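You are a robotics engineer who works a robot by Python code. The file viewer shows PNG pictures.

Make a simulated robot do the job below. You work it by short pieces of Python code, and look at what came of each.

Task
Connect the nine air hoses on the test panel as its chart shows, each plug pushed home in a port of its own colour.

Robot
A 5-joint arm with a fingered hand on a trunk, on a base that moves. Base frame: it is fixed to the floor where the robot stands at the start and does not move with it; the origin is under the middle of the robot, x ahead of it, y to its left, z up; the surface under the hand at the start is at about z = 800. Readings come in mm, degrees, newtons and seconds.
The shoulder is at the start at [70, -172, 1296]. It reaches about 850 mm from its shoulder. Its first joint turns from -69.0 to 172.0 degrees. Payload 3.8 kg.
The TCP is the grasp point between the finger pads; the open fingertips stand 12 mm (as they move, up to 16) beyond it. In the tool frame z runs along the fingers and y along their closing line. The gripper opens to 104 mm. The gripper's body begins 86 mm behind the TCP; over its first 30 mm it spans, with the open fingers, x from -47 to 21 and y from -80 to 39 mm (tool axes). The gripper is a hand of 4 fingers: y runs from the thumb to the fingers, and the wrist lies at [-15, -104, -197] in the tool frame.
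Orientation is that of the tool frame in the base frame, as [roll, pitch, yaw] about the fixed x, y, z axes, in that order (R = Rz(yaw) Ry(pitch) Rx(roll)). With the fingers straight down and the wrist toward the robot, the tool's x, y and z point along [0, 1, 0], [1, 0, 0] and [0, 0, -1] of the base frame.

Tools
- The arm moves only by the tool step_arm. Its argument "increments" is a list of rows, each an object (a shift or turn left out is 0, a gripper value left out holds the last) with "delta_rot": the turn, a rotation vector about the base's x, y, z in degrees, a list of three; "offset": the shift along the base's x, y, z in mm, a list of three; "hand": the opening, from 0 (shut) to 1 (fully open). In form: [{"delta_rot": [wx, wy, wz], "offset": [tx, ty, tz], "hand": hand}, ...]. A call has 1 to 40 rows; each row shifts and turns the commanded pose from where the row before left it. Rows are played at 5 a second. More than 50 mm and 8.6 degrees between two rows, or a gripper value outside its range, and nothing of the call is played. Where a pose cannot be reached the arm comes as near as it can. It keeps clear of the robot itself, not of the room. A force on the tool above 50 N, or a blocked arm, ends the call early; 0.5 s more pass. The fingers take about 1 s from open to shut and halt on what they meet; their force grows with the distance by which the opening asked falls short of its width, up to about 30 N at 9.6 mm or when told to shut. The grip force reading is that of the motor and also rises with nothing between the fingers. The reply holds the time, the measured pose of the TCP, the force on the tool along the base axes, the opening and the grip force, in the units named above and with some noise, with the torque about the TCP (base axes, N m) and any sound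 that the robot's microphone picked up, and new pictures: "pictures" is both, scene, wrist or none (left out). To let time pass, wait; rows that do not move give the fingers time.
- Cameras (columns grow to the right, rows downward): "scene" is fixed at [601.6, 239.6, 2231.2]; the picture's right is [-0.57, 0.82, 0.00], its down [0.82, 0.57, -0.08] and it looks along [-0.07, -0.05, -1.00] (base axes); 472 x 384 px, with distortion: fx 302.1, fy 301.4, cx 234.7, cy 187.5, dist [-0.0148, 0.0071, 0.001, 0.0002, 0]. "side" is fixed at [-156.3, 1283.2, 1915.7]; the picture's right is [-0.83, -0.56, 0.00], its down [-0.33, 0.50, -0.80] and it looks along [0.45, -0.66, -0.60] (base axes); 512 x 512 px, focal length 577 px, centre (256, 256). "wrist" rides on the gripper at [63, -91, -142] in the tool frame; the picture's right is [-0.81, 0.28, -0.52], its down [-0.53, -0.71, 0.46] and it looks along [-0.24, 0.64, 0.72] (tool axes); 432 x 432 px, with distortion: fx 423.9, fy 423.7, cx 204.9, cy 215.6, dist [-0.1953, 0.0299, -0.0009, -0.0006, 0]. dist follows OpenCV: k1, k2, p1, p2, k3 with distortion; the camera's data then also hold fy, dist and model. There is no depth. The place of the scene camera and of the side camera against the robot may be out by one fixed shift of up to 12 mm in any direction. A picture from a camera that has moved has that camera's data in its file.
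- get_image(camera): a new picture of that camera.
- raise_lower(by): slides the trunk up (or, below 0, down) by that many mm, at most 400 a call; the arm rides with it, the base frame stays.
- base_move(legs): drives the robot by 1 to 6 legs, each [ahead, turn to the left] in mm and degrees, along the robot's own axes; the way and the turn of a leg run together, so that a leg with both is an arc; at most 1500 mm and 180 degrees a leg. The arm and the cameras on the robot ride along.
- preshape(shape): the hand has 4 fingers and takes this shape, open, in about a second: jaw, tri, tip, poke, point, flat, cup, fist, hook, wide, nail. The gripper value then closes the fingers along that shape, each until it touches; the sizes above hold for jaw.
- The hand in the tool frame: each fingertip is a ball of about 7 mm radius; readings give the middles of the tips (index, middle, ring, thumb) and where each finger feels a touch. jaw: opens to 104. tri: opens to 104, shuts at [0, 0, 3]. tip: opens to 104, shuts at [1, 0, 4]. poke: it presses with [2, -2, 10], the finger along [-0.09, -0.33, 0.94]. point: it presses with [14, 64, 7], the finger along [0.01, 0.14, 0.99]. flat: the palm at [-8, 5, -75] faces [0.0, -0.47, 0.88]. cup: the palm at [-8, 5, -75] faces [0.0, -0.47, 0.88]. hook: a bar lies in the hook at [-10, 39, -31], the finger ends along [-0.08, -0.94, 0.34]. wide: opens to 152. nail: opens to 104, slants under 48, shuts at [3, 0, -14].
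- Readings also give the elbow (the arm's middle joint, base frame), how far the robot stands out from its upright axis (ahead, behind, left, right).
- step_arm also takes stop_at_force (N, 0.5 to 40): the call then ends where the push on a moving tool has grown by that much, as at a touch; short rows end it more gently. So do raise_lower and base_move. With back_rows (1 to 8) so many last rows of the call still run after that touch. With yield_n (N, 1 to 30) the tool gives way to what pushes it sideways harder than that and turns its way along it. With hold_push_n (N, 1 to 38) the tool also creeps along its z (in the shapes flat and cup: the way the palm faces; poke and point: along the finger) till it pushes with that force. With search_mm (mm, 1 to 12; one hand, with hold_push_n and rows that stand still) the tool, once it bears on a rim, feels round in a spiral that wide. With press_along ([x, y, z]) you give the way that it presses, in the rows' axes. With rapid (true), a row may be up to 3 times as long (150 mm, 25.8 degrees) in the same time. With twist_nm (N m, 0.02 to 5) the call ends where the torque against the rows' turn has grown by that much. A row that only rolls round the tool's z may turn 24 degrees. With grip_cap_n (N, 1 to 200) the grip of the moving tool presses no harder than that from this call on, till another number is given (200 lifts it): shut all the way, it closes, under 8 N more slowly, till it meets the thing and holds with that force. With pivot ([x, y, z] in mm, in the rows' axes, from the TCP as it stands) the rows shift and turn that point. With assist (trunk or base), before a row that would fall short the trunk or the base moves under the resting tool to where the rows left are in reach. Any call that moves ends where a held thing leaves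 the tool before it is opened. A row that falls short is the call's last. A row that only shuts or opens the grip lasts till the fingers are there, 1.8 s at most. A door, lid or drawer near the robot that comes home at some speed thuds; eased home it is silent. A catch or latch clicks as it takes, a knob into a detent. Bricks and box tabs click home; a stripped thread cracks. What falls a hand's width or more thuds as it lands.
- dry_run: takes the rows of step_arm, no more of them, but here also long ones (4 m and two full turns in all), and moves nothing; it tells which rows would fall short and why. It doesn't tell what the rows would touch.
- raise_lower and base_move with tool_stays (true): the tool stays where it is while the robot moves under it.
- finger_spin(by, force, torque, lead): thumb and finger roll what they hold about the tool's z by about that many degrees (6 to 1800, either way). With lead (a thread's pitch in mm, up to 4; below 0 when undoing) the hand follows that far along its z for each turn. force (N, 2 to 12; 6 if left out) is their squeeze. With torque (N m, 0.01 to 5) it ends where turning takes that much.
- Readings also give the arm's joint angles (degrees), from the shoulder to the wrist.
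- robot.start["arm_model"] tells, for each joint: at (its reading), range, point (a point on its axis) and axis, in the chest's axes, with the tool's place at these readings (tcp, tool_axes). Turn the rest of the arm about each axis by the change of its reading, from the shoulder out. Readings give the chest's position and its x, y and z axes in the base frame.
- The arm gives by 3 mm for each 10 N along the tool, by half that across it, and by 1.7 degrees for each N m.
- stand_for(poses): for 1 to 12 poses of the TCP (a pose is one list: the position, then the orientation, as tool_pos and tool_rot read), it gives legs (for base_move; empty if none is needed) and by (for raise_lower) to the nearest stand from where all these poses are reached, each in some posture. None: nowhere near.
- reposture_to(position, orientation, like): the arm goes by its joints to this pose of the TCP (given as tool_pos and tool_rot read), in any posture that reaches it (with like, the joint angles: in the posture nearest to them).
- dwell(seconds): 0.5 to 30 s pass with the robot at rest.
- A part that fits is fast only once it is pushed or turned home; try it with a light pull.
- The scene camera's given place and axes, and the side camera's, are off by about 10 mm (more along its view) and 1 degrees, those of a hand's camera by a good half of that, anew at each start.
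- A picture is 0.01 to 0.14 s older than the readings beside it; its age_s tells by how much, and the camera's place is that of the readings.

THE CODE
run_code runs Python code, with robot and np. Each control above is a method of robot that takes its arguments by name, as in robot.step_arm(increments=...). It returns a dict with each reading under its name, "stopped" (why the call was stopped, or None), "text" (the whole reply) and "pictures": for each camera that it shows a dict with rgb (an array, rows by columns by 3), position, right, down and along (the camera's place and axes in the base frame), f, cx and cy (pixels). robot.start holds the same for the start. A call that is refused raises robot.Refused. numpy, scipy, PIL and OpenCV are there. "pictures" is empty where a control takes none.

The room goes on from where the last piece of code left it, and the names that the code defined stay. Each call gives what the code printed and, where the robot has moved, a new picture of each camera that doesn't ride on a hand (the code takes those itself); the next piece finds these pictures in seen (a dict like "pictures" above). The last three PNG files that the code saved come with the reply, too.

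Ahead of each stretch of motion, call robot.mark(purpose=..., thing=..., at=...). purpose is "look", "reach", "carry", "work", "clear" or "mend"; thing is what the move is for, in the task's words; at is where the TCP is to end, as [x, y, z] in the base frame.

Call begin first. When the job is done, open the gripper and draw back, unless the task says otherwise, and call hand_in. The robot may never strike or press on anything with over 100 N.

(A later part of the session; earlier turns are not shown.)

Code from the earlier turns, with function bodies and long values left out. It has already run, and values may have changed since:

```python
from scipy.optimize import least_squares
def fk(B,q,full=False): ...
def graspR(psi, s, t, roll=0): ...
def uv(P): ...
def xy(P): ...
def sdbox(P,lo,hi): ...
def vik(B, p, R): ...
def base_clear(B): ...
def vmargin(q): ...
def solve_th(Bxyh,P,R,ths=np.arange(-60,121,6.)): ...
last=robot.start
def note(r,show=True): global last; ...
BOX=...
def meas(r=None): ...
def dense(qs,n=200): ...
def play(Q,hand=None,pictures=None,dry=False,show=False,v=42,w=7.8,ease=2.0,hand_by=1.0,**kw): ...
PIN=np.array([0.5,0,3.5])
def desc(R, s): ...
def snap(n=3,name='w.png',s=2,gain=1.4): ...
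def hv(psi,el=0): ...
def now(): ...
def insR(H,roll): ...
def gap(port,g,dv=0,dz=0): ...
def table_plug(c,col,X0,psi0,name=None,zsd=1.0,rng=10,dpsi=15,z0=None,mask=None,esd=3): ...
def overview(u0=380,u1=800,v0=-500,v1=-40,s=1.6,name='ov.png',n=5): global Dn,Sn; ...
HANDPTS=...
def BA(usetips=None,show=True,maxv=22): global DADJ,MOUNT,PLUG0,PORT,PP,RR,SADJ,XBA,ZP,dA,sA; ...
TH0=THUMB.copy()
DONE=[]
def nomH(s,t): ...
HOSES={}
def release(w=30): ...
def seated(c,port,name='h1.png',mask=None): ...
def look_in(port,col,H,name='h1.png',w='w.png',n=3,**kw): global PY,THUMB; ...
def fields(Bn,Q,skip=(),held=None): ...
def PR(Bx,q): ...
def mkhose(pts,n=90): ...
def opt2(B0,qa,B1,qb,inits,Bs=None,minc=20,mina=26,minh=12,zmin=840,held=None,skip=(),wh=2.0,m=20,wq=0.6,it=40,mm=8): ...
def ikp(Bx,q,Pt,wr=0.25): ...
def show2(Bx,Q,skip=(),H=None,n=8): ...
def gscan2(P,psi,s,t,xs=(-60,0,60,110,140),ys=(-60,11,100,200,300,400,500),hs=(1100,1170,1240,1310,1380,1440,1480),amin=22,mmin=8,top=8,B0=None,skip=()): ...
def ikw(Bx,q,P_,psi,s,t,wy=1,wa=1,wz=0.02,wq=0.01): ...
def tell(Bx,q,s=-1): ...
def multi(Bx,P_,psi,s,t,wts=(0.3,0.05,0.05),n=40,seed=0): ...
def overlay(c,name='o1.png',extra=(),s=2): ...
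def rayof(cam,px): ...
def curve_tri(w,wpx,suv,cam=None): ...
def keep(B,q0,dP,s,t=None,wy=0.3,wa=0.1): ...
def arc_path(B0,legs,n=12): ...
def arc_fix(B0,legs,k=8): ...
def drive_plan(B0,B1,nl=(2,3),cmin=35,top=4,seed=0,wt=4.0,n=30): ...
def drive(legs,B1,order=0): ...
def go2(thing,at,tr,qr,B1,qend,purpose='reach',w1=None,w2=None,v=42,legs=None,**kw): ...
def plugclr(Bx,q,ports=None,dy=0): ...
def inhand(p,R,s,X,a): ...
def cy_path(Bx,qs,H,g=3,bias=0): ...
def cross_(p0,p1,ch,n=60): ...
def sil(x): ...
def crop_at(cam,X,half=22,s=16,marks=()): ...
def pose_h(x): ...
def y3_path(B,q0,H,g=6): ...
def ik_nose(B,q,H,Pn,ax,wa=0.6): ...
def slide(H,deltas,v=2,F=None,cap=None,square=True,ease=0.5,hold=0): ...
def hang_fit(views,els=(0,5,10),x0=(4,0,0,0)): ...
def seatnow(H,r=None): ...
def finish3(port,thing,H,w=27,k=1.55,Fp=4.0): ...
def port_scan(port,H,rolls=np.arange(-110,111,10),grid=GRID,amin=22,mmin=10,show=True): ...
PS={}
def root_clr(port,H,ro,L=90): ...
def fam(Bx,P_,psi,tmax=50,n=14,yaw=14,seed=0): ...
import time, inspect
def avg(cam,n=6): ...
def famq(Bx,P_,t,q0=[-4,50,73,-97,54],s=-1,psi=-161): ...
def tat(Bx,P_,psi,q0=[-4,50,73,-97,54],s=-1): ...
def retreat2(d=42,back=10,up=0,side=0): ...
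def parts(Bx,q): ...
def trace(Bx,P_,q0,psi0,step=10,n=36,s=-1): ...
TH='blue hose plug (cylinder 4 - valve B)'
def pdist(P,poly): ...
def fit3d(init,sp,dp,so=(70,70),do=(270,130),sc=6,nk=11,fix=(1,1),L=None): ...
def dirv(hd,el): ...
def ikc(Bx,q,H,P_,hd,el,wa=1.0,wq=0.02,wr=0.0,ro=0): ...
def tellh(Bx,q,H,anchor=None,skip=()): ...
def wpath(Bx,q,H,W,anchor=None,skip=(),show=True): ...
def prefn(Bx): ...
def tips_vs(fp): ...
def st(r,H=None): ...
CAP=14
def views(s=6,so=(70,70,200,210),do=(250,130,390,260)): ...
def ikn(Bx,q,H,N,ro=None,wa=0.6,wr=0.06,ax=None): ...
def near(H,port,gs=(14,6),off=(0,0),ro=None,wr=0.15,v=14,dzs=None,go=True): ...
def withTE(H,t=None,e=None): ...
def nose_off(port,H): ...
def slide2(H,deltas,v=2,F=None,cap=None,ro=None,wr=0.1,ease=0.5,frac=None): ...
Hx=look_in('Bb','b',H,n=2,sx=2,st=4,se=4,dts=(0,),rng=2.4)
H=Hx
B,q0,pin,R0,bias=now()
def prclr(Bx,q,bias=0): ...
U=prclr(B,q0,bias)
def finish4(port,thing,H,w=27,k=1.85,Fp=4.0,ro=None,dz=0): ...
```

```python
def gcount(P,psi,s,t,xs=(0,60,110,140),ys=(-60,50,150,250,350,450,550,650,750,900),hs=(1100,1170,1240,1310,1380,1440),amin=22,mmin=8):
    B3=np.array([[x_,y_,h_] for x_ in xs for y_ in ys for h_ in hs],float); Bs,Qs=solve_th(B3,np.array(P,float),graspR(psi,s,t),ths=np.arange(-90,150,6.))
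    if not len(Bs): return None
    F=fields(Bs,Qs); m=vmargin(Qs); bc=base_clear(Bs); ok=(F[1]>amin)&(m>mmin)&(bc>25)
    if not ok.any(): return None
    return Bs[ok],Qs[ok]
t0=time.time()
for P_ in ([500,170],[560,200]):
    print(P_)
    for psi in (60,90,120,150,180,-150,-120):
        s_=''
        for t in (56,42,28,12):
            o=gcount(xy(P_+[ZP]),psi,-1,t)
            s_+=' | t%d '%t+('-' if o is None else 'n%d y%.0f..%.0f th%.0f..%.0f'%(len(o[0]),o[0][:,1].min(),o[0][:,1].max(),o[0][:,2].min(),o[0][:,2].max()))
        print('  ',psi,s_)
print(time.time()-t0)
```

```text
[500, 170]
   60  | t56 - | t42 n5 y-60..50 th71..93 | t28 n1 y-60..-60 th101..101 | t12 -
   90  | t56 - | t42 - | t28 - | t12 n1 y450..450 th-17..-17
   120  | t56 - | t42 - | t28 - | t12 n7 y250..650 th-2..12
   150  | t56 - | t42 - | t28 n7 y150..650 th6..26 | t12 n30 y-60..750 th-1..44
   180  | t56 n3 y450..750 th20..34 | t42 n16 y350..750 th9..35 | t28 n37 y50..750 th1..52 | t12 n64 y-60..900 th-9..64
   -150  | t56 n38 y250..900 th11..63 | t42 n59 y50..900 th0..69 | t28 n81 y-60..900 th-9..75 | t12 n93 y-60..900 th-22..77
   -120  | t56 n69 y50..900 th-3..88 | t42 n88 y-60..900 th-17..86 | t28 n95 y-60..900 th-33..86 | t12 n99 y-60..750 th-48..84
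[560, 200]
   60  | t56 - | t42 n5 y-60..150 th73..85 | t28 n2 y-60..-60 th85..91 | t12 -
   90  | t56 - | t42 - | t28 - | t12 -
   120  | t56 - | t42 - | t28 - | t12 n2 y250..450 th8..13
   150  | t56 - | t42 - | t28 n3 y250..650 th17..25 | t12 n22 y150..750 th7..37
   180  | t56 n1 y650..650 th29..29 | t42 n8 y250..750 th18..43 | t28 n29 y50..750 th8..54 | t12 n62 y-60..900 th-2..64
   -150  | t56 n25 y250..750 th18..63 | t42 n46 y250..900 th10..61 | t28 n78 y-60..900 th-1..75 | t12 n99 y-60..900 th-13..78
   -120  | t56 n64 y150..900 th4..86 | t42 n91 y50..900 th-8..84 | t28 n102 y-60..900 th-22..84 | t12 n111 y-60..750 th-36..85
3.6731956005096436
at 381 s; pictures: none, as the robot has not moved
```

```python
for P_ in ([320,168],[355,168]):
    print(P_)
    for psi in (66,78,90,102,114):
        s_=''
        for t in (56,45,32,20,8):
            o=gcount(xy(P_+[ZP]),psi,-1,t,xs=(-200,-100,0,60,110),ys=(-150,-60,50,150,200,250,350,450,550))
            s_+=' | t%d '%t+('-' if o is None else 'n%d y%.0f..%.0f th%.0f..%.0f'%(len(o[0]),o[0][:,1].min(),o[0][:,1].max(),o[0][:,2].min(),o[0][:,2].max()))
        print('  ',psi,s_)
for k in ('Cb','Cy','By'):
    for ro in PS[k]:
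        b=PS[k][ro][0]; m=(np.abs(b[:,1]-200)<10)&(b[:,0]>70); print(k,ro,len(b),'y %.0f..%.0f'%(b[:,1].min(),b[:,1].max()),b[m].round(0).astype(int).tolist())
```

```text
[320, 168]
   66  | t56 n32 y-150..200 th55..104 | t45 n19 y-150..150 th77..108 | t32 n8 y-150..50 th91..117 | t20 n1 y-60..-60 th128..128 | t8 -
   78  | t56 n17 y-150..150 th72..114 | t45 n7 y-150..-60 th84..107 | t32 n2 y-150..-150 th104..113 | t20 n2 y350..450 th-35..-29 | t8 n1 y550..550 th-28..-28
   90  | t56 n6 y-150..-60 th76..99 | t45 n4 y-150..-60 th91..122 | t32 n1 y-150..-150 th129..129 | t20 - | t8 n4 y450..550 th-21..-13
   102  | t56 n2 y-150..-150 th90..111 | t45 - | t32 - | t20 n2 y350..550 th-20..-11 | t8 n3 y450..550 th-15..-6
   114  | t56 - | t45 - | t32 - | t20 n4 y200..550 th-14..1 | t8 n6 y250..550 th-10..12
[355, 168]
   66  | t56 n29 y-150..250 th58..102 | t45 n14 y-150..50 th81..113 | t32 n6 y-150..-60 th84..106 | t20 - | t8 -
   78  | t56 - | t45 n7 y-150..-60 th79..109 | t32 n1 y-150..-150 th117..117 | t20 n1 y450..450 th-35..-35 | t8 -
   90  | t56 - | t45 n1 y-150..-150 th101..101 | t32 - | t20 n2 y350..450 th-25..-21 | t8 n2 y450..550 th-19..-14
   102  | t56 - | t45 - | t32 - | t20 n1 y450..450 th-15..-15 | t8 n6 y350..550 th-13..-1
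   114  | t56 - | t45 n2 y200..250 th-18..-17 | t32 n3 y150..450 th-14..-4 | t20 n6 y150..550 th-12..5 | t8 n4 y450..550 th-8..7
Cb -100 53 y -60..500 [[80, 200, 26, 1170], [80, 200, 36, 1240]]
Cb -90 75 y -60..500 [[80, 200, 17, 1170], [80, 200, 26, 1240], [80, 200, 46, 1310], [125, 200, 15, 1170], [125, 200, 27, 1240]]
Cb -80 79 y -60..500 [[80, 200, 6, 1170], [80, 200, 12, 1240], [80, 200, 23, 1310], [125, 200, 4, 1170], [125, 200, 11, 1240]]
Cb -70 79 y -60..400 [[80, 200, -7, 1170], [80, 200, -4, 1240], [80, 200, -1, 1310], [80, 200, 7, 1380], [80, 200, 41, 1380], [125, 200, -7, 1240], [125, 200, -3, 1310], [125, 200, 33, 1310], [125, 200, 6, 1380], [125, 200, 28, 1380]]
Cb -60 76 y -60..400 [[80, 200, -22, 1170], [80, 200, -23, 1240], [80, 200, -25, 1310], [80, 200, 41, 1380], [80, 200, 44, 1445], [80, 200, 47, 1490], [125, 200, -24, 1170], [125, 200, -26, 1240], [125, 200, -28, 1310], [125, 200, 30, 1310], [125, 200, 34, 1380], [125, 200, 34, 1445], [125, 200, 34, 1490]]
Cb -50 78 y -60..400 [[80, 200, 40, 1380], [80, 200, 46, 1445], [125, 200, 33, 1380], [125, 200, 38, 1445], [125, 200, 41, 1490]]
Cb -40 60 y -60..300 [[80, 200, 30, 1310], [80, 200, 38, 1380], [80, 200, 46, 1445], [125, 200, 32, 1380], [125, 200, 38, 1445], [125, 200, 45, 1490]]
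Cb -30 42 y -60..300 [[80, 200, 37, 1380], [125, 200, 31, 1380], [125, 200, 39, 1445]]
Cb -20 40 y -60..300 [[80, 200, 28, 1310], [80, 200, 37, 1380], [125, 200, 31, 1380], [125, 200, 42, 1445]]
Cb -10 44 y -60..300 [[80, 200, 28, 1310], [80, 200, 40, 1380], [125, 200, 23, 1310], [125, 200, 32, 1380]]
Cb 0 40 y -60..300 [[80, 200, 30, 1310], [125, 200, 24, 1310], [125, 200, 35, 1380]]
Cb 10 36 y -60..200 [[80, 200, 23, 1240], [80, 200, 33, 1310], [125, 200, 25, 1310]]
Cb 20 37 y -60..300 [[80, 200, 18, 1170], [80, 200, 25, 1240], [125, 200, 18, 1240], [125, 200, 28, 1310]]
Cb 30 31 y -60..200 [[80, 200, 19, 1170], [80, 200, 27, 1240], [125, 200, 20, 1240]]
Cb 40 37 y -60..300 [[80, 200, 20, 1170], [125, 200, 13, 1170], [125, 200, 21, 1240]]
Cy -100 50 y -60..500 [[80, 200, 22, 1170], [80, 200, 33, 1240]]
Cy -90 68 y -60..400 [[80, 200, 11, 1170], [80, 200, 21, 1240], [125, 200, 9, 1170], [125, 200, 21, 1240]]
Cy -80 79 y -60..400 [[80, 200, -1, 1170], [80, 200, 4, 1240], [80, 200, 13, 1310], [80, 200, 41, 1310], [125, 200, -5, 1170], [125, 200, 1, 1240], [125, 200, 14, 1310], [125, 200, 29, 1310]]
Cy -70 72 y -60..400 [[80, 200, -15, 1170], [80, 200, -14, 1240], [80, 200, -12, 1310], [80, 200, -9, 1380], [80, 200, 40, 1380], [80, 200, 38, 1445], [125, 200, -19, 1170], [125, 200, -18, 1240], [125, 200, -16, 1310], [125, 200, 30, 1310], [125, 200, -14, 1380], [125, 200, 31, 1380], [125, 200, -9, 1445], [125, 200, 24, 1445], [125, 200, 14, 1490]]
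Cy -60 70 y -60..400 [[80, 200, -32, 1100], [80, 200, 40, 1380], [80, 200, 46, 1445], [125, 200, 33, 1380], [125, 200, 36, 1445], [125, 200, 39, 1490]]
Cy -50 67 y -60..400 [[80, 200, 39, 1380], [80, 200, 49, 1445], [125, 200, 32, 1380], [125, 200, 39, 1445]]
Cy -40 38 y -60..300 [[80, 200, 38, 1380], [125, 200, 31, 1380], [125, 200, 40, 1445]]
Cy -30 37 y -60..300 [[80, 200, 28, 1310], [80, 200, 39, 1380], [125, 200, 31, 1380]]
Cy -20 37 y -60..300 [[80, 200, 29, 1310], [125, 200, 22, 1310], [125, 200, 32, 1380]]
Cy -10 38 y -60..300 [[80, 200, 31, 1310], [125, 200, 23, 1310], [125, 200, 36, 1380]]
Cy 0 32 y -60..300 [[80, 200, 23, 1240], [80, 200, 36, 1310], [125, 200, 26, 1310]]
Cy 10 29 y -60..200 [[80, 200, 18, 1170], [80, 200, 26, 1240], [125, 200, 18, 1240], [125, 200, 30, 1310]]
Cy 20 27 y -60..200 [[125, 200, 21, 1240]]
Cy 30 31 y -60..200 [[80, 200, 22, 1170], [125, 200, 25, 1240]]
Cy 40 29 y -60..200 [[125, 200, 16, 1170]]
By -100 66 y -60..600 [[80, 200, 40, 1240], [80, 200, 57, 1310], [125, 200, 40, 1240]]
By -90 77 y -60..600 [[80, 200, 24, 1170], [80, 200, 32, 1240], [80, 200, 47, 1310], [125, 200, 23, 1170], [125, 200, 32, 1240]]
By -80 89 y -60..500 [[80, 200, 14, 1170], [80, 200, 21, 1240], [80, 200, 33, 1310], [125, 200, 13, 1170], [125, 200, 21, 1240]]
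By -70 93 y -60..500 [[80, 200, 3, 1170], [80, 200, 6, 1240], [80, 200, 12, 1310], [80, 200, 27, 1380], [80, 200, 42, 1380], [125, 200, 5, 1240], [125, 200, 13, 1310], [125, 200, 38, 1310]]
By -60 83 y -60..400 [[80, 200, -11, 1170], [80, 200, -10, 1240], [80, 200, -10, 1310], [80, 200, -9, 1380], [80, 200, 44, 1380], [80, 200, 43, 1445], [80, 200, 40, 1490], [125, 200, -13, 1240], [125, 200, -13, 1310], [125, 200, -12, 1380], [125, 200, 36, 1380], [125, 200, -12, 1445], [125, 200, 31, 1445], [125, 200, 26, 1490]]
By -50 77 y -60..400 [[80, 200, 41, 1380], [80, 200, 45, 1445], [80, 200, 48, 1490], [125, 200, 35, 1380], [125, 200, 38, 1445], [125, 200, 39, 1490]]
By -40 67 y -60..400 [[80, 200, 39, 1380], [80, 200, 45, 1445], [80, 200, 51, 1490], [125, 200, 34, 1380], [125, 200, 38, 1445], [125, 200, 42, 1490]]
By -30 51 y -60..400 [[80, 200, 37, 1380], [80, 200, 45, 1445], [125, 200, 32, 1380], [125, 200, 38, 1445], [125, 200, 44, 1490]]
By -20 50 y -60..300 [[80, 200, 29, 1310], [80, 200, 37, 1380], [80, 200, 46, 1445], [125, 200, 24, 1310], [125, 200, 31, 1380], [125, 200, 39, 1445]]
By -10 47 y -60..300 [[80, 200, 28, 1310], [80, 200, 37, 1380], [125, 200, 23, 1310], [125, 200, 31, 1380], [125, 200, 40, 1445]]
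By 0 48 y -60..400 [[80, 200, 29, 1310], [80, 200, 38, 1380], [125, 200, 23, 1310], [125, 200, 32, 1380]]
By 10 44 y -60..300 [[80, 200, 29, 1310], [125, 200, 24, 1310], [125, 200, 33, 1380]]
By 20 42 y -60..300 [[80, 200, 23, 1240], [80, 200, 31, 1310], [125, 200, 18, 1240], [125, 200, 25, 1310]]
By 30 44 y -60..300 [[80, 200, 18, 1170], [80, 200, 24, 1240], [125, 200, 18, 1240], [125, 200, 26, 1310]]
By 40 49 y -60..300 [[80, 200, 18, 1170], [80, 200, 24, 1240], [125, 200, 13, 1170], [125, 200, 19, 1240], [125, 200, 30, 1310]]
at 381 s; pictures: none, as the robot has not moved
```

```python
B,q0,pin,R0,bias=now()
for P_,psi in (([320,166],70),([320,166],76),([355,166],68)):
    o=gscan2(xy(P_+[ZP]),psi,-1,55,xs=(-120,-60,0,50,109),ys=(-60,30,110,198,280),hs=(1100,1170,1240,1300,1360,1420),top=6)
H0=nomH(-1,56); H0['X']=H0['X']+H0['a']*2
grid=np.array([[x,y,h] for x in (-60,20,108.7) for y in (110,198.8) for h in (1240,1300,1360,1420,1480)])
for ro in (20,0,-20,-40,-60,-80):
    R=insR(H0,ro); Pn=gap('1b',-6)-R@(H0['X']+H0['a']*22.3)+R@PIN
    Bs,Qs=solve_th(grid,Pn,R)
    if not len(Bs): print(ro,'none'); continue
    F=fields(Bs,Qs); m=vmargin(Qs); bc=base_clear(Bs); ok=(m>10)&(bc>25)&(F[1]>22)
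    print('roll',ro,root_clr('1b',H0,ro),Bs[ok].round(0).astype(int).tolist())
```

```text
s -1 t 55 psi 70: 144 solutions, 15 good
   [   0.  110.  105. 1420.] [-53.  16.  42.  74. -56.] {'table_hand': 9} arm 68 hose 85 m 13 base 49
   [ -60.   30.  101. 1420.] [-49.  27.  49.  65. -48.] {'table_hand': 9} arm 68 hose 85 m 17 base 110
   [ -60.  -60.  100. 1420.] [-46.  31.  59.  52. -43.] {'table_hand': 9} arm 68 hose 85 m 20 base 102
   [-120.  -60.   90. 1360.] [-50.  46.  70.  48. -36.] {'table_hand': 9} arm 68 hose 85 m 16 base 143
   [ -60.  -60.   70. 1240.] [-54.  66. 112.  19. -30.] {'table_hand': 9} arm 68 hose 85 m 12 base 139
   [-120.   30.   88. 1360.] [-55.  43.  65.  57. -40.] {'table_hand': 9} arm 68 hose 85 m 11 base 206
s -1 t 55 psi 76: 137 solutions, 12 good
   [ -60.   30.  110. 1420.] [-46.  23.  31.  79. -49.] {'table_hand': 9, 'label_arm': 51} arm 53 hose 85 m 20 base 89
   [-120.  -60.   71. 1240.] [-52.  73.  98.  35. -26.] {'table_hand': 10, 'label_arm': 51} arm 53 hose 85 m 14 base 134
   [ -60.  -60.   71. 1240.] [-56.  70. 109.  25. -31.] {'table_hand': 9, 'label_arm': 51} arm 53 hose 85 m 10 base 141
   [ -60.  -60.  107. 1420.] [-47.  31.  50.  61. -44.] {'table_hand': 9, 'label_arm': 51} arm 53 hose 85 m 19 base 87
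   [   0.   30.  108. 1420.] [-54.  21.  53.  64. -54.] {'table_hand': 9, 'label_arm': 51} arm 53 hose 85 m 12 base 34
   [-120.  -60.   95. 1360.] [-51.  45.  64.  56. -37.] {'table_hand': 9, 'label_arm': 51} arm 53 hose 85 m 15 base 137
s -1 t 55 psi 68: 124 solutions, 18 good
   [   0.  110.  102. 1420.] [-50.  20.  35.  78. -53.] {'table_hand': 9, 'label_arm': 42} arm 44 hose 85 m 16 base 55
   [ -60.   30.   60. 1240.] [-57.  72. 106.  30. -31.] {'table_hand': 9, 'label_arm': 42} arm 44 hose 85 m 9 base 187
   [ -60.   30.  100. 1420.] [-45.  29.  39.  71. -45.] {'table_hand': 9, 'label_arm': 42} arm 44 hose 85 m 21 base 112
   [-120.  110.   92. 1360.] [-52.  38.  39.  80. -42.] {'table_hand': 9, 'label_arm': 42} arm 44 hose 85 m 14 base 202
   [-120.   30.   88. 1360.] [-51.  44.  57.  62. -38.] {'table_hand': 9, 'label_arm': 42} arm 44 hose 85 m 15 base 206
   [ -60.  -60.   69. 1240.] [-51.  68. 107.  23. -27.] {'table_hand': 10, 'label_arm': 42} arm 44 hose 85 m 15 base 138
roll 20 {'1y': -11, '2y': 8} [[-60, 110, 42, 1360], [-60, 110, 48, 1420], [-60, 199, 44, 1360], [20, 110, 29, 1300], [20, 110, 33, 1360], [20, 110, 36, 1420], [20, 110, 42, 1480], [20, 199, 31, 1360], [20, 199, 36, 1420], [109, 110, 25, 1360], [109, 110, 29, 1420], [109, 110, 33, 1480], [109, 199, 26, 1420], [109, 199, 32, 1480]]
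roll 0 {'1y': -9} [[-60, 110, 49, 1420], [-60, 110, 56, 1480], [-60, 199, 42, 1360], [-60, 199, 50, 1420], [20, 110, 39, 1420], [20, 110, 43, 1480], [20, 199, 36, 1420], [20, 199, 42, 1480], [109, 110, 31, 1420], [109, 110, 35, 1480], [109, 199, 27, 1420], [109, 199, 32, 1480]]
roll -20 {'1y': 8} [[-60, 110, 52, 1420], [-60, 110, 58, 1480], [-60, 199, 50, 1420], [20, 110, 48, 1480], [20, 199, 44, 1480], [109, 110, 36, 1420], [109, 110, 39, 1480], [109, 199, 30, 1420], [109, 199, 34, 1480]]
roll -40 {'1y': -8} [[-60, 110, -9, 1240], [-60, 110, 68, 1480], [-60, 199, 55, 1420], [-60, 199, 65, 1480], [20, 110, -4, 1240], [20, 110, -5, 1300], [20, 110, -6, 1360], [20, 110, -9, 1420], [20, 110, 56, 1480], [20, 199, 50, 1480], [109, 110, -1, 1240], [109, 110, -2, 1300], [109, 110, -4, 1360], [109, 110, -7, 1420], [109, 110, 44, 1480], [109, 199, 39, 1480]]
roll -60 {'1y': 6} [[-60, 110, 23, 1240], [-60, 110, 24, 1300], [-60, 110, 27, 1360], [-60, 110, 30, 1420], [-60, 110, 35, 1480], [-60, 199, 10, 1240], [-60, 199, 11, 1300], [-60, 199, 13, 1360], [-60, 199, 16, 1420], [-60, 199, 20, 1480], [20, 110, 21, 1240], [20, 110, 23, 1300], [20, 110, 26, 1360], [20, 110, 30, 1420], [20, 110, 37, 1480], [20, 199, 8, 1240], [20, 199, 9, 1300], [20, 199, 11, 1360], [20, 199, 14, 1420], [20, 199, 18, 1480], [109, 110, 21, 1240], [109, 110, 24, 1300], [109, 110, 28, 1360], [109, 110, 35, 1420], [109, 199, 6, 1240], [109, 199, 7, 1300], [109, 199, 10, 1360], [109, 199, 14, 1420], [109, 199, 23, 1480], [109, 199, 44, 1480]]
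roll -80 {} [[-60, 110, 40, 1240], [-60, 110, 42, 1300], [-60, 110, 46, 1360], [-60, 110, 51, 1420], [-60, 110, 59, 1480], [-60, 199, 30, 1240], [-60, 199, 33, 1300], [-60, 199, 37, 1360], [-60, 199, 43, 1420], [-60, 199, 52, 1480], [20, 110, 37, 1240], [20, 110, 40, 1300], [20, 110, 44, 1360], [20, 110, 50, 1420], [20, 110, 59, 1480], [20, 199, 26, 1240], [20, 199, 30, 1300], [20, 199, 34, 1360], [20, 199, 41, 1420], [20, 199, 52, 1480], [109, 110, 40, 1300], [109, 110, 45, 1360], [109, 110, 54, 1420], [109, 199, 24, 1240], [109, 199, 28, 1300], [109, 199, 34, 1360], [109, 199, 45, 1420]]
at 381 s; pictures: none, as the robot has not moved
```

```python
def scan_pose(P,R,grid,mmin=9,amin=22,bmin=25,ths=np.arange(-60,131,5.),hose=False,skip=()):
    Bs,Qs=solve_th(np.array(grid,float),P,R,ths)
    if not len(Bs): return []
    F=fields(Bs,Qs,skip); m=vmargin(Qs); bc=base_clear(Bs); ok=(m>mmin)&(bc>bmin)&(F[1]>amin)
    return [(Bs[i],Qs[i],m[i],bc[i],F[1][i],F[2][i]) for i in np.where(ok)[0]]
def insP(port,H,ro,g=-4):
    R=insR(H,ro); return gap(port,g)-R@(H['X']+H['a']*22.3)+R@PIN,R
def fmt(o,q=False): return ' '.join('(%.0f,%.0f%s m%.0f b%.0f)'%(x[0][2],x[0][3],' '+str(x[1].round(0).astype(int).tolist()) if q else '',x[2],x[3]) for x in o)
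hs=(1170,1240,1300,1360,1400,1440,1480)
for d in (100,140,180,230,290):
    xy_=B[:2]-hv(B[2])[:2]*d; grid=[[xy_[0],xy_[1],h] for h in hs]; print('back',d,xy_.round(0))
    for P_,psi in (([320,164],70),([320,164],76),([355,164],70)): print('   pick',P_,psi,fmt(scan_pose(xy(P_+[ZP]),graspR(psi,-1,55),grid)))
    for port,ro in (('1b',-20),('1b',-70),('Cb',-15),('Cy',-15)): print('   ',port,ro,fmt(scan_pose(*insP(port,H0,ro),grid)))
```

```text
back 100 [ 23. 147.]
   pick [320, 164] 70 
   pick [320, 164] 76 
   pick [355, 164] 70 (104,1400 m12 b30)
    1b -20 (42,1440 m32 b149) (45,1480 m34 b143)
    1b -70 (24,1170 m9 b170) (25,1240 m19 b189) (27,1300 m28 b183) (31,1360 m37 b174) (35,1400 m44 b165) (40,1440 m51 b155) (46,1480 m55 b141)
    Cb -15 (34,1300 m31 b169) (41,1360 m35 b152) (50,1400 m25 b134)
    Cy -15 (34,1300 m31 b168) (45,1360 m31 b144)
back 140 [-11. 127.]
   pick [320, 164] 70 
   pick [320, 164] 76 
   pick [355, 164] 70 (102,1400 m13 b66)
    1b -20 (47,1440 m32 b171) (50,1480 m36 b165)
    1b -70 (27,1170 m12 b170) (29,1240 m22 b213) (31,1300 m30 b207) (34,1360 m39 b199) (38,1400 m46 b192) (42,1440 m53 b182) (47,1480 m60 b171)
    Cb -15 (39,1300 m32 b189) (47,1360 m37 b171)
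    Cy -15 (39,1300 m33 b188)
back 180 [-45. 106.]
   pick [320, 164] 70 (100,1400 m11 b105)
   pick [320, 164] 76 
   pick [355, 164] 70 (104,1400 m19 b95)
    1b -20 (52,1440 m33 b193) (56,1480 m37 b187)
    1b -70 (31,1170 m16 b170) (32,1240 m25 b236) (34,1300 m33 b231) (37,1360 m42 b224) (40,1400 m49 b217) (44,1440 m55 b209) (49,1480 m59 b199)
    Cb -15 (44,1300 m34 b209)
    Cy -15 (46,1300 m34 b207)
back 230 [-88.  80.]
   pick [320, 164] 70 (99,1400 m15 b146)
   pick [320, 164] 76 
   pick [355, 164] 70 (89,1360 m10 b176)
    1b -20 (56,1400 m30 b227) (60,1440 m33 b220) (64,1480 m39 b213)
    1b -70 (36,1170 m21 b170) (37,1240 m30 b240) (39,1300 m38 b261) (42,1360 m47 b255) (45,1400 m53 b249) (48,1440 m53 b241) (53,1480 m43 b232)
    Cb -15 (44,1240 m32 b240) (53,1300 m36 b232)
    Cy -15 (45,1240 m32 b240)
back 290 [-140.   50.]
   pick [320, 164] 70 (60,1240 m11 b238) (89,1360 m12 b224)
   pick [320, 164] 76 (98,1360 m13 b197)
   pick [355, 164] 70 (61,1240 m12 b237) (75,1300 m11 b245) (94,1360 m17 b209)
    1b -20 (67,1400 m30 b239)
    1b -70 (43,1170 m29 b217) (43,1240 m37 b240) (45,1300 m45 b246) (48,1360 m48 b245) (51,1400 m39 b242) (56,1440 m26 b239)
    Cb -15 
    Cy -15
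at 381 s; pictures: none, as the robot has not moved
```

```python
def tfam(Bx,P_,psis,s=-1):
    out=[]
    for ps in psis:
        ts=np.arange(-10,71,2.); Rs=np.array([graspR(ps,s,t) for t in ts]); q,e=vik(np.tile(Bx,(len(ts),1)),np.tile(xy(P_),(len(ts),1)),Rs)
        ii=np.where((e[:-1]*e[1:]<0)&(np.abs(e[:-1]-e[1:])<20))[0]; r_=[]
        for i in ii:
            t=ts[i]+2*e[i]/(e[i]-e[i+1]); qq=q[i]+(q[i+1]-q[i])*(t-ts[i])/2
            if vmargin(qq[None])[0]>7: r_.append((t,qq))
        out.append(r_)
    return out
psis=(150,165,180,195,210,225,240,255,270)
for x_,y_ in ((-63,96),(20,150),(109,198),(20,260),(109,300),(109,360)):
    for o in scan_pose(*insP('Cb',H0,-15),[[x_,y_,h] for h in (1240,1300,1360,1420)]):
        print(o[0].round(0),' '.join('%d:%s'%(ps,'/'.join('%.0f'%t for t,_ in r_) or '-') for ps,r_ in zip(psis,tfam(o[0],[460,90,ZP],psis))))
```

```text
[ -63.   96.   47. 1300.] 150:- 165:- 180:- 195:- 210:- 225:- 240:- 255:3 270:9
[  20.  150.   34. 1300.] 150:- 165:- 180:- 195:- 210:- 225:- 240:- 255:- 270:-5
[  20.  150.   42. 1360.] 150:- 165:- 180:- 195:- 210:- 225:- 240:- 255:- 270:-
[ 109.  198.   30. 1360.] 150:- 165:- 180:- 195:- 210:- 225:- 240:- 255:- 270:-
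[ 109.  198.   40. 1420.] 150:- 165:3 180:- 195:- 210:- 225:- 240:- 255:- 270:-
[  20.  260.   32. 1240.] 150:- 165:- 180:- 195:- 210:- 225:- 240:18 255:19 270:18
[ 109.  300.   28. 1300.] 150:- 165:- 180:- 195:- 210:- 225:- 240:- 255:- 270:-
[ 109.  360.   29. 1240.] 150:- 165:- 180:- 195:- 210:- 225:- 240:32 255:- 270:-
at 381 s; pictures: none, as the robot has not moved
```

```python
for x_,y_ in ((-63,96),(20,150),(109,198),(20,260),(60,330)):
    print((x_,y_),'Cb',fmt(scan_pose(*insP('Cb',H0,-15),[[x_,y_,h] for h in (1170,1240,1300,1360,1420)])))
    for ps,t in ((165,20),(180,30),(195,35),(195,45),(210,55),(240,55)):
        print('    ',ps,t,fmt(scan_pose(xy([460,90,ZP]),graspR(ps,-1,t),[[x_,y_,h] for h in (1170,1240,1300,1360,1420,1480)])))
```

```text
(-63, 96) Cb (47,1300 m34 b219)
     165 20 
     180 30 
     195 35 (56,1420 m20 b203)
     195 45 
     210 55 
     240 55 (79,1420 m21 b171)
(20, 150) Cb (34,1300 m31 b171) (42,1360 m35 b154)
     165 20 (37,1480 m21 b164)
     180 30 (44,1480 m24 b149)
     195 35 (52,1480 m23 b134)
     195 45 
     210 55 
     240 55 (76,1420 m12 b97) (82,1480 m30 b91)
(109, 198) Cb (30,1360 m30 b97) (40,1420 m36 b74)
     165 20 (33,1480 m14 b90)
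     180 30 (39,1480 m14 b76)
     195 35 (48,1480 m15 b58)
     195 45 (48,1480 m15 b57)
     210 55 (60,1480 m18 b35)
     240 55 
(20, 260) Cb (32,1240 m30 b187)
     165 20 (32,1480 m27 b188)
     180 30 (34,1420 m10 b183) (39,1480 m26 b171)
     195 35 (41,1420 m11 b167) (46,1480 m29 b157)
     195 45 (44,1420 m11 b161)
     210 55 (54,1420 m14 b140)
     240 55 (70,1420 m21 b115) (78,1480 m37 b106)
(60, 330) Cb 
     165 20 (22,1420 m10 b178) (26,1480 m26 b169)
     180 30 (28,1420 m11 b163) (33,1480 m28 b153)
     195 35 (35,1420 m14 b147) (40,1480 m29 b136)
     195 45 (38,1420 m12 b140)
     210 55 (49,1420 m15 b117)
     240 55 (61,1360 m14 b96) (69,1420 m27 b83) (78,1480 m36 b73)
at 381 s; pictures: none, as the robot has not moved
```

```python
overview(260,500,60,360,3.0)
for psi in (70,75,80):
    o=scan_pose(xy([320,166,ZP]),graspR(psi,-1,55),[[x,y,h] for x in (-130,-100,-70,-40) for y in (20,60,100,140) for h in (1360,1380,1400,1420,1440)],mmin=12)
    o.sort(key=lambda x:np.linalg.norm(x[0][:2]-B[:2])+x[0][2]*2); print(psi)
    for x in o[:5]: print('   ',x[0].round(0),x[1].round(0),'m %.0f base %.0f arm %.0f'%x[2:5])
```

```text
70
    [ -40.  140.  103. 1400.] [-52.  19.  32.  84. -54.] m 14 base 94 arm 68
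    [ -40.  100.  104. 1420.] [-49.  20.  32.  80. -52.] m 17 base 88 arm 68
    [ -70.  100.  100. 1400.] [-52.  26.  41.  76. -50.] m 14 base 129 arm 68
    [ -40.   60.  101. 1420.] [-51.  24.  48.  68. -51.] m 15 base 91 arm 68
    [ -70.   60.   97. 1400.] [-53.  30.  53.  66. -48.] m 13 base 132 arm 68
75
    [ -40.  100.  107. 1400.] [-53.  20.  36.  81. -53.] m 13 base 82 arm 55
    [ -40.   60.  109. 1420.] [-49.  21.  34.  78. -52.] m 17 base 74 arm 55
    [ -70.   60.  105. 1400.] [-52.  26.  41.  76. -49.] m 14 base 113 arm 55
    [ -40.   20.  106. 1420.] [-50.  25.  47.  68. -50.] m 16 base 76 arm 55
    [ -70.   20.  102. 1400.] [-53.  30.  51.  67. -47.] m 13 base 115 arm 55
80
    [ -40.   60.  112. 1400.] [-53.  22.  38.  79. -53.] m 13 base 69 arm 44
    [ -40.   20.  114. 1420.] [-48.  22.  32.  79. -51.] m 18 base 61 arm 44
    [ -70.   20.  110. 1400.] [-51.  27.  38.  77. -48.] m 15 base 98 arm 44
    [-100.   20.  106. 1380.] [-53.  33.  42.  76. -46.] m 13 base 136 arm 44
    [-130.   20.  102. 1360.] [-54.  38.  44.  77. -43.] m 12 base 175 arm 44
at 381 s; pictures: ov.png
```

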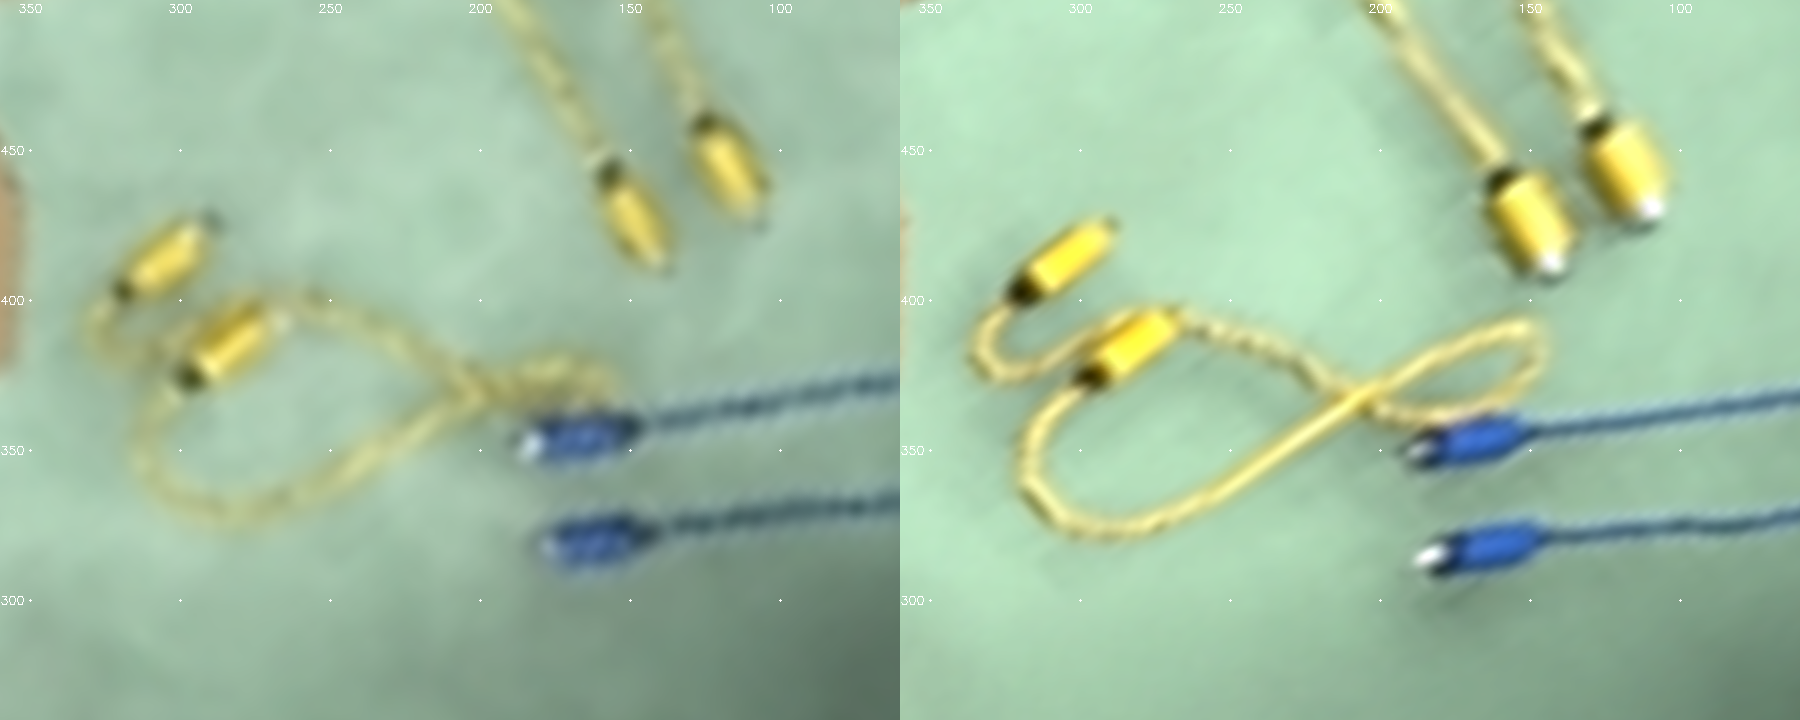

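```python
HOSES['b2']=mkhose([[717,-309,987],[660,-295,965],[610,-245,900],[595,-195,865],[625,-120,862],[672,-55,866],[695,-29,870],[717,-26,870]],110)
o=scan_pose(xy([319,162,ZP]),graspR(73,-1,55),[[-45,90,1410]],mmin=10); print(fmt(o,True)); B1=o[0][0]
legsL=drive_plan(B[:3].tolist()+[1410] and np.r_[B[:3],1410],B1,nl=(1,2))
def prefn(Bx,P_=[319,162,ZP],psi=73,t=55,q0=o[0][1]):
    qg=tat(Bx,P_,psi,q0=q0)[0]; return ikw(Bx,qg,np.array(P_)-uv(hv(psi))*26+[0,0,22],psi,-1,t,1,0.05,0.3)
qp=prefn(B1); print(tell(B1,tat(B1,[319,162,ZP],73,q0=o[0][1])[0])); print(tell(B1,qp))
qr=[q0]
B,q0,pin,R0,bias=now(); qr=[q0]
for d in ([-10,0,12],[-24,0,30],[-40,0,50]): qr.append(ikp(B,qr[-1],pin+xy(d))); print(tell(B,qr[-1]),plugclr(B,qr[-1],['Bb']))
qr=qr[1:]
```

```text
(106,1410 [-51, 21, 34, 80, -53] m15 b88)
cost 591 [[-219.0, 23.0], [40.0, 53.0]] via [[-52.0, 52.0, 54.0]] clear 88
[319. 162. 807.] q [-48.  20.  28.  86. -55.] hd/t/roll [73.  57.6  0. ] {'table_hand': 10, 'label_arm': 58} [-1, 60, 85]
[314. 137. 829.] q [-44.  17.  15.  99. -60.] hd/t/roll [73.4 63.1  0. ] {'table_hand': 19} [19, 68, 85]
[719. -25. 885.] q [-39.  64.  91. -10. -29.] hd/t/roll [ -3.8  58.  -29.9] {'manifold_hand': 34, 'printer_hand': 17, 'cyl1_hand': 55} [15, 115, 6] {'Bb': 5.2, 'face': 16.3}
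[705. -25. 903.] q [-46.  74.  99. -20. -19.] hd/t/roll [ -3.1  52.9 -34.4] {'manifold_hand': 44, 'printer_hand': 25, 'cyl1_hand': 54} [25, 140, 16] {'Bb': 18.0, 'face': 30.1}
[689. -25. 923.] q [-51.  81. 108. -34. -11.] hd/t/roll [ -6.8  51.6 -40.9] {'manifold_hand': 58, 'printer_hand': 38, 'cyl1_hand': 59} [38, 152, 33] {'face': 47.0}
at 381 s; pictures: none, as the robot has not moved
```

```python
o=scan_pose(xy([319,162,ZP]),graspR(73,-1,55),[[-56,52,1405]],mmin=10); print(fmt(o,True)); B1=o[0][0]
def legs_turn(B0,B1):
    def res_(x): return arc_path(B0,[[x[0],x[1]]],2)[-1][:2]-B1[:2]
    d=B1[:2]-B0[:2]; x=least_squares(res_,[d@hv(B0[2])[:2],1.0]).x; return [[float(x[0]),float(x[1])],[0.0,float(B1[2]-B0[2]-x[1])]]
legs=legs_turn(np.r_[B[:3],B1[3]],B1); print(legs)
def sweepB(B0,legs,h1,order=1,n=5):
    if order==1: return np.vstack([np.linspace(B0,np.r_[B0[:3],h1],3),arc_path(np.r_[B0[:3],h1],legs,n)])
    Pp=arc_path(B0,legs,n); return np.vstack([Pp,np.linspace(Pp[-1],np.r_[Pp[-1][:3],h1],3)])
Bs=sweepB(B,legs,B1[3],0,7); print(Bs.round(0).tolist(),base_clear(Bs).min())
def prefn(Bx,P_=[319,162,ZP],psi=73,t=55,q0=o[0][1]):
    qg=tat(Bx,P_,psi,q0=q0)[0]; return ikw(Bx,qg,np.array(P_)-uv(hv(psi))*22+[0,0,22],psi,-1,t,1,0.3,0.3)
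qp=prefn(B1); print(tell(B1,tat(B1,[319,162,ZP],73,q0=o[0][1])[0])); print(tell(B1,qp))
tr=opt2(B,qr[-1],B1,qp,[[(qr[-1]+qp)/2+[0,10,20,0,0]],[qr[-1]],[np.array([-55,60,90,20,-30.])]],Bs=Bs,minc=30,minh=25,zmin=860,it=80); show2(B,tr['Q1']); show2(B1,tr['Q2'])
print([uv(PR(b,tr['Q1'][-1])[0]).round(0).tolist() for b in Bs[::2]])
```

```text
(102,1405 [-53, 26, 49, 69, -50] m13 b105)
[[-222.02923294301837, 21.376817487766974], [0.0, 49.91862867133466]]
[[109.0, 198.0, 31.0, 1360.0], [83.0, 181.0, 34.0, 1360.0], [57.0, 163.0, 37.0, 1360.0], [32.0, 143.0, 40.0, 1360.0], [8.0, 122.0, 43.0, 1360.0], [-15.0, 100.0, 46.0, 1360.0], [-36.0, 77.0, 49.0, 1360.0], [-56.0, 52.0, 52.0, 1360.0], [-56.0, 52.0, 58.0, 1360.0], [-56.0, 52.0, 65.0, 1360.0], [-56.0, 52.0, 71.0, 1360.0], [-56.0, 52.0, 77.0, 1360.0], [-56.0, 52.0, 83.0, 1360.0], [-56.0, 52.0, 90.0, 1360.0], [-56.0, 52.0, 96.0, 1360.0], [-56.0, 52.0, 102.0, 1360.0], [-56.0, 52.0, 102.0, 1360.0], [-56.0, 52.0, 102.0, 1382.0], [-56.0, 52.0, 102.0, 1405.0]] 94.69065172101887
[319. 162. 807.] q [-57.  28.  55.  64. -47.] hd/t/roll [73. 51.  0.] {'table_hand': 13} [-1, 67, 85]
[315. 140. 829.] q [-59.  27.  54.  70. -52.] hd/t/roll [76.2 55.3  0.2] {'table_hand': 33} [21, 70, 85]
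cost 3130 order 0 mid q [-59.  70. 105.  19. -34.] sweep hand 30 arm 114 hoses 85
hand [38. 32. 30. 34. 30. 31. 31. 30.] min 30 arm min 114 hoses [33. 53. 64. 80. 85. 85. 85. 85.] min 33 margin 7
    [[689, -25, 923], [680, 7, 919], [666, 33, 914], [648, 53, 907], [626, 68, 900], [600, 77, 893], [570, 82, 887], [534, 83, 882]]
hand [124. 104.  90.  78.  63.  51.  41.  21.] min 21 arm min 70 hoses [85. 85. 85. 85. 85. 85. 85. 85.] min 85 margin 7
    [[201, 427, 928], [216, 393, 912], [231, 355, 899], [248, 315, 888], [264, 273, 878], [280, 230, 866], [296, 187, 851], [315, 140, 829]]
[[534.0, 83.0, 882.0], [496.0, 90.0, 882.0], [457.0, 94.0, 882.0], [418.0, 93.0, 882.0], [391.0, 141.0, 882.0], [360.0, 237.0, 882.0], [309.0, 323.0, 882.0], [241.0, 397.0, 882.0], [201.0, 427.0, 882.0], [201.0, 427.0, 928.0]]
at 381 s; pictures: none, as the robot has not moved
```

```python
TH='blue hose plug (cylinder 1 - valve C)'
def prefn(Bx,P_=[319,162,ZP],psi=74,t=55,q0=o[0][1]):
    return ikw(Bx,q0,np.array(P_)-uv(hv(psi))*22+[0,0,22],psi,-1,t,1,0.5,0.2)
go2(TH,xy([319,162,ZP]),tr,qr,B1,prefn,w2=25,legs=legs)
c=snap(5,gain=1.8)
f=table_plug(c,'b',xy([319,163,ZP]),92,'h1.png',mask=TH0+[-6,22],esd=1,rng=10,dpsi=10)
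```

```text
path clr hand 2 arm 93 plugs/hoses 1 margin 7 [[729, -25, 873], [711, -26, 896], [692, -24, 919], [629, 66, 901], [534, 83, 882]]
landed [ -57.    52.   101.7 1405. ] wanted [ -56.    52.   102.1 1405. ]
  path clr hand 17 arm 70 plugs/hoses 63 margin 7 [[202, 425, 927], [229, 362, 901], [257, 290, 882], [286, 214, 861], [315, 140, 829]]
t 391.5 tcp uv [314.6 137.7 831.7] B [ -57.5   51.8  101.7 1405. ] q [-58.9  27.5  53.8  70.2 -51.6] F uv [ 0.1 -0.3  0.3] w 24.8 gf 0.0 bias [0.2 0.3 0.6] [0. 0. 0.] stopped None
on bench [319.59 164.38 807.68] [93.5  -1.03] sd [0.53 2.3  0.73 0.32 0.41] 91 95 0.34
at 391 s; pictures: scene, side, w.png, h1.png
```

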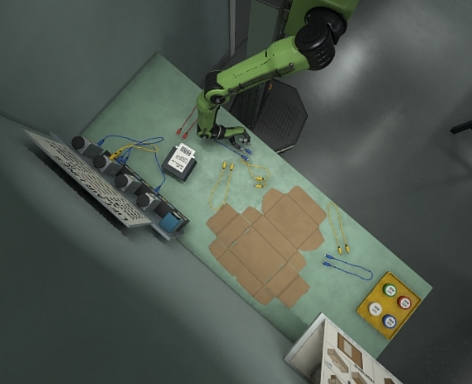

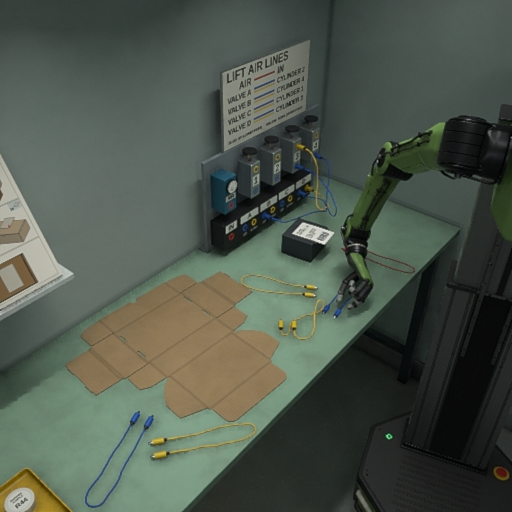

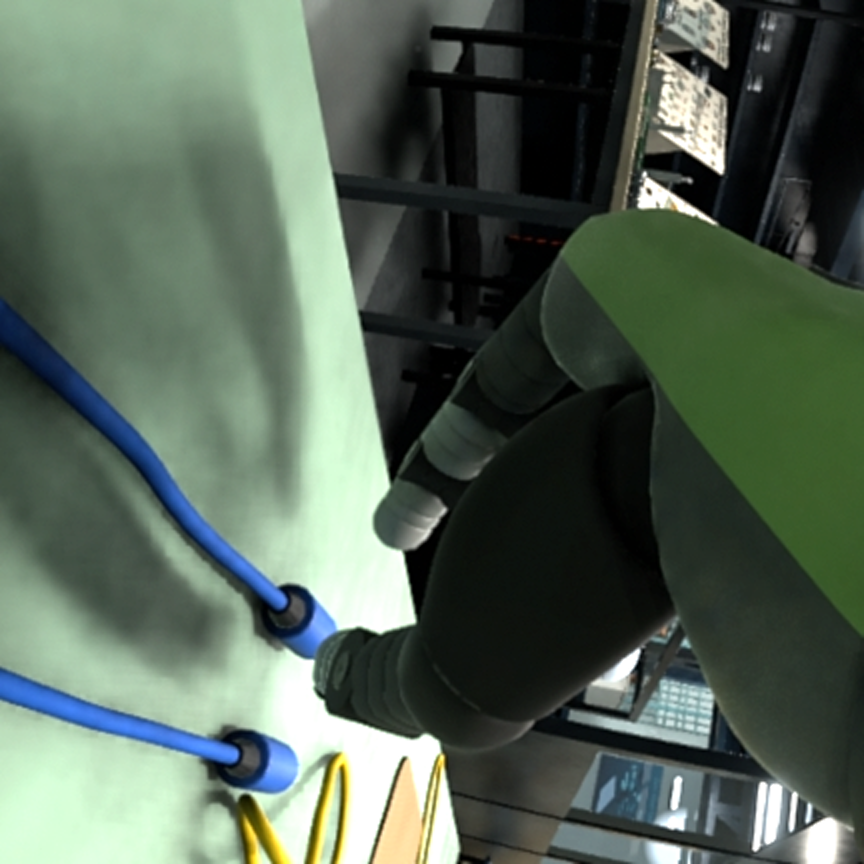

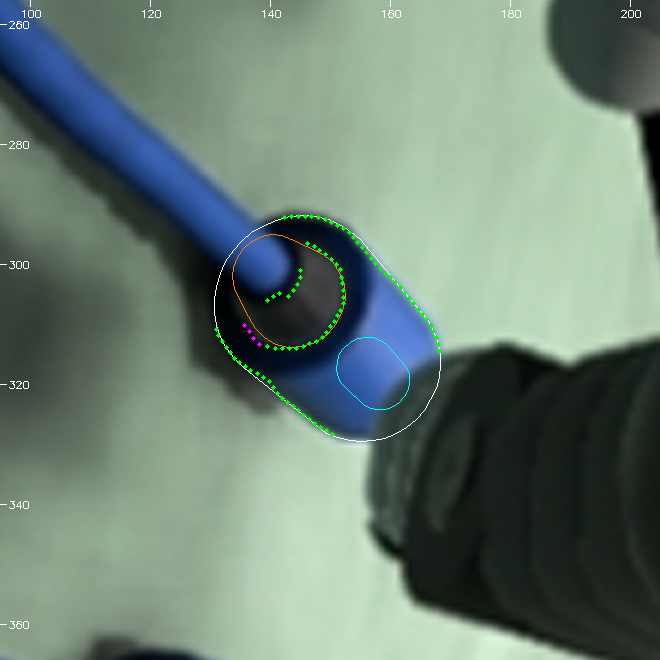

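```python
def down_to(f,psi,t,back=3.5,via=8,dz=1.6,wz=0.3,wa=0.3,s=-1,side=0,go=True,push=3,w=None):
    B,q0,pin,R0,bias=now(); Xg=np.r_[f['X'][:2],ZP+dz]-hv(f['x'][3])*back+hv(f['x'][3]+90)*side-bias
    qg=ikw(B,q0,uv(Xg),psi,s,t,1,wa,wz); d=desc(PR(B,qg)[1],s)
    qv=ikw(B,qg,uv(Xg+[0,0,via]+(pin-Xg)*[0.12,0.12,0]),d[0],s,d[1],1,0.3,0.3); print('via',tell(B,qv,s)); print('end',tell(B,qg,s))
    if not go: return
    r=play(dense([q0,qv,qg],80),v=18,hand=None if w is None else w/104,hand_by=0.5); print(r['stopped'],r['ft_force'],r.get('touch'),'z %.1f'%(now()[2]+now()[4])[2])
    for i in range(3):
        r=note(robot.step_arm(increments=[{}]*(5 if i==0 else 2),hold_push_n=push,press_along=[0,0,-1],grip_cap_n=200),False); st(r)
        if r['ft_force'][2]>1.3 or r['stopped']: break
    if r['stopped']: print(r['stopped'])
    tips_vs(f)
def close_on(t,col,s=-1,cap=10,push=3.5,along=2.5,e=0):
    global CAP
    H=nomH(s,t); H['X']=H['X']+H['a']*(along-1); H=withTE(H,t,e)
    r=note(robot.step_arm(increments=[{'hand':0.0},{},{}],hold_push_n=push,press_along=[0,0,-1],grip_cap_n=cap),False); st(r,H); CAP=14
    return look_in(None,col,H,sx=4,st=4,se=6,dts=(0,),rng=3.6)
f['X']=(f['X']*2+xy([319,163,ZP]))/3
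down_to(f,76,55,go=False)
```

```text
via [319. 158. 816.] q [-56.  28.  52.  69. -50.] hd/t/roll [74.5 55.1  0.1] {'table_hand': 21} [8, 64, 85]
end [320. 160. 808.] q [-54.  27.  49.  69. -50.] hd/t/roll [73.3 55.1 -0.1] {'table_hand': 13} [0, 62, 85]
at 391 s; pictures: none, as the robot has not moved
```

```python
down_to(f,76,55)
c=snap(5,gain=1.5); f2=table_plug(c,'b',f['X'],93,'h1.png',mask=TH0+[-6,22],esd=1,rng=5,dpsi=0); tips_vs(f2)
```

```text
via [319. 158. 816.] q [-56.  28.  52.  69. -50.] hd/t/roll [74.5 55.1  0.1] {'table_hand': 21} [8, 64, 85]
end [320. 160. 808.] q [-54.  27.  49.  69. -50.] hd/t/roll [73.3 55.1 -0.1] {'table_hand': 13} [0, 62, 85]
None [-0.3, -0.1, 0.5] None z 808.7
t 393.9 F [0.3, -0.3, 2.4] w 24.9 gf 0.2 tips [0.3, 19.2, 4.1] [0.1, -19.8, 3.2] touch [[3.0, 20.9, 12.8], None, None, [4.6, -24.5, 12.8]] z 808.6 None
index/thumb along [ 4.6 -9.5] across [ 18.3 -18.1] z [808.4 809.1]
on bench [317.64 168.61 807.63] [93.43 -0.39] sd [0.62 2.68 0.59 0.3  0.35] 85 91 0.38
index/thumb along [ -0.3 -14.4] across [ 17.3 -19.1] z [808.4 809.1]
at 394 s; pictures: scene, side, w.png, h1.png
```

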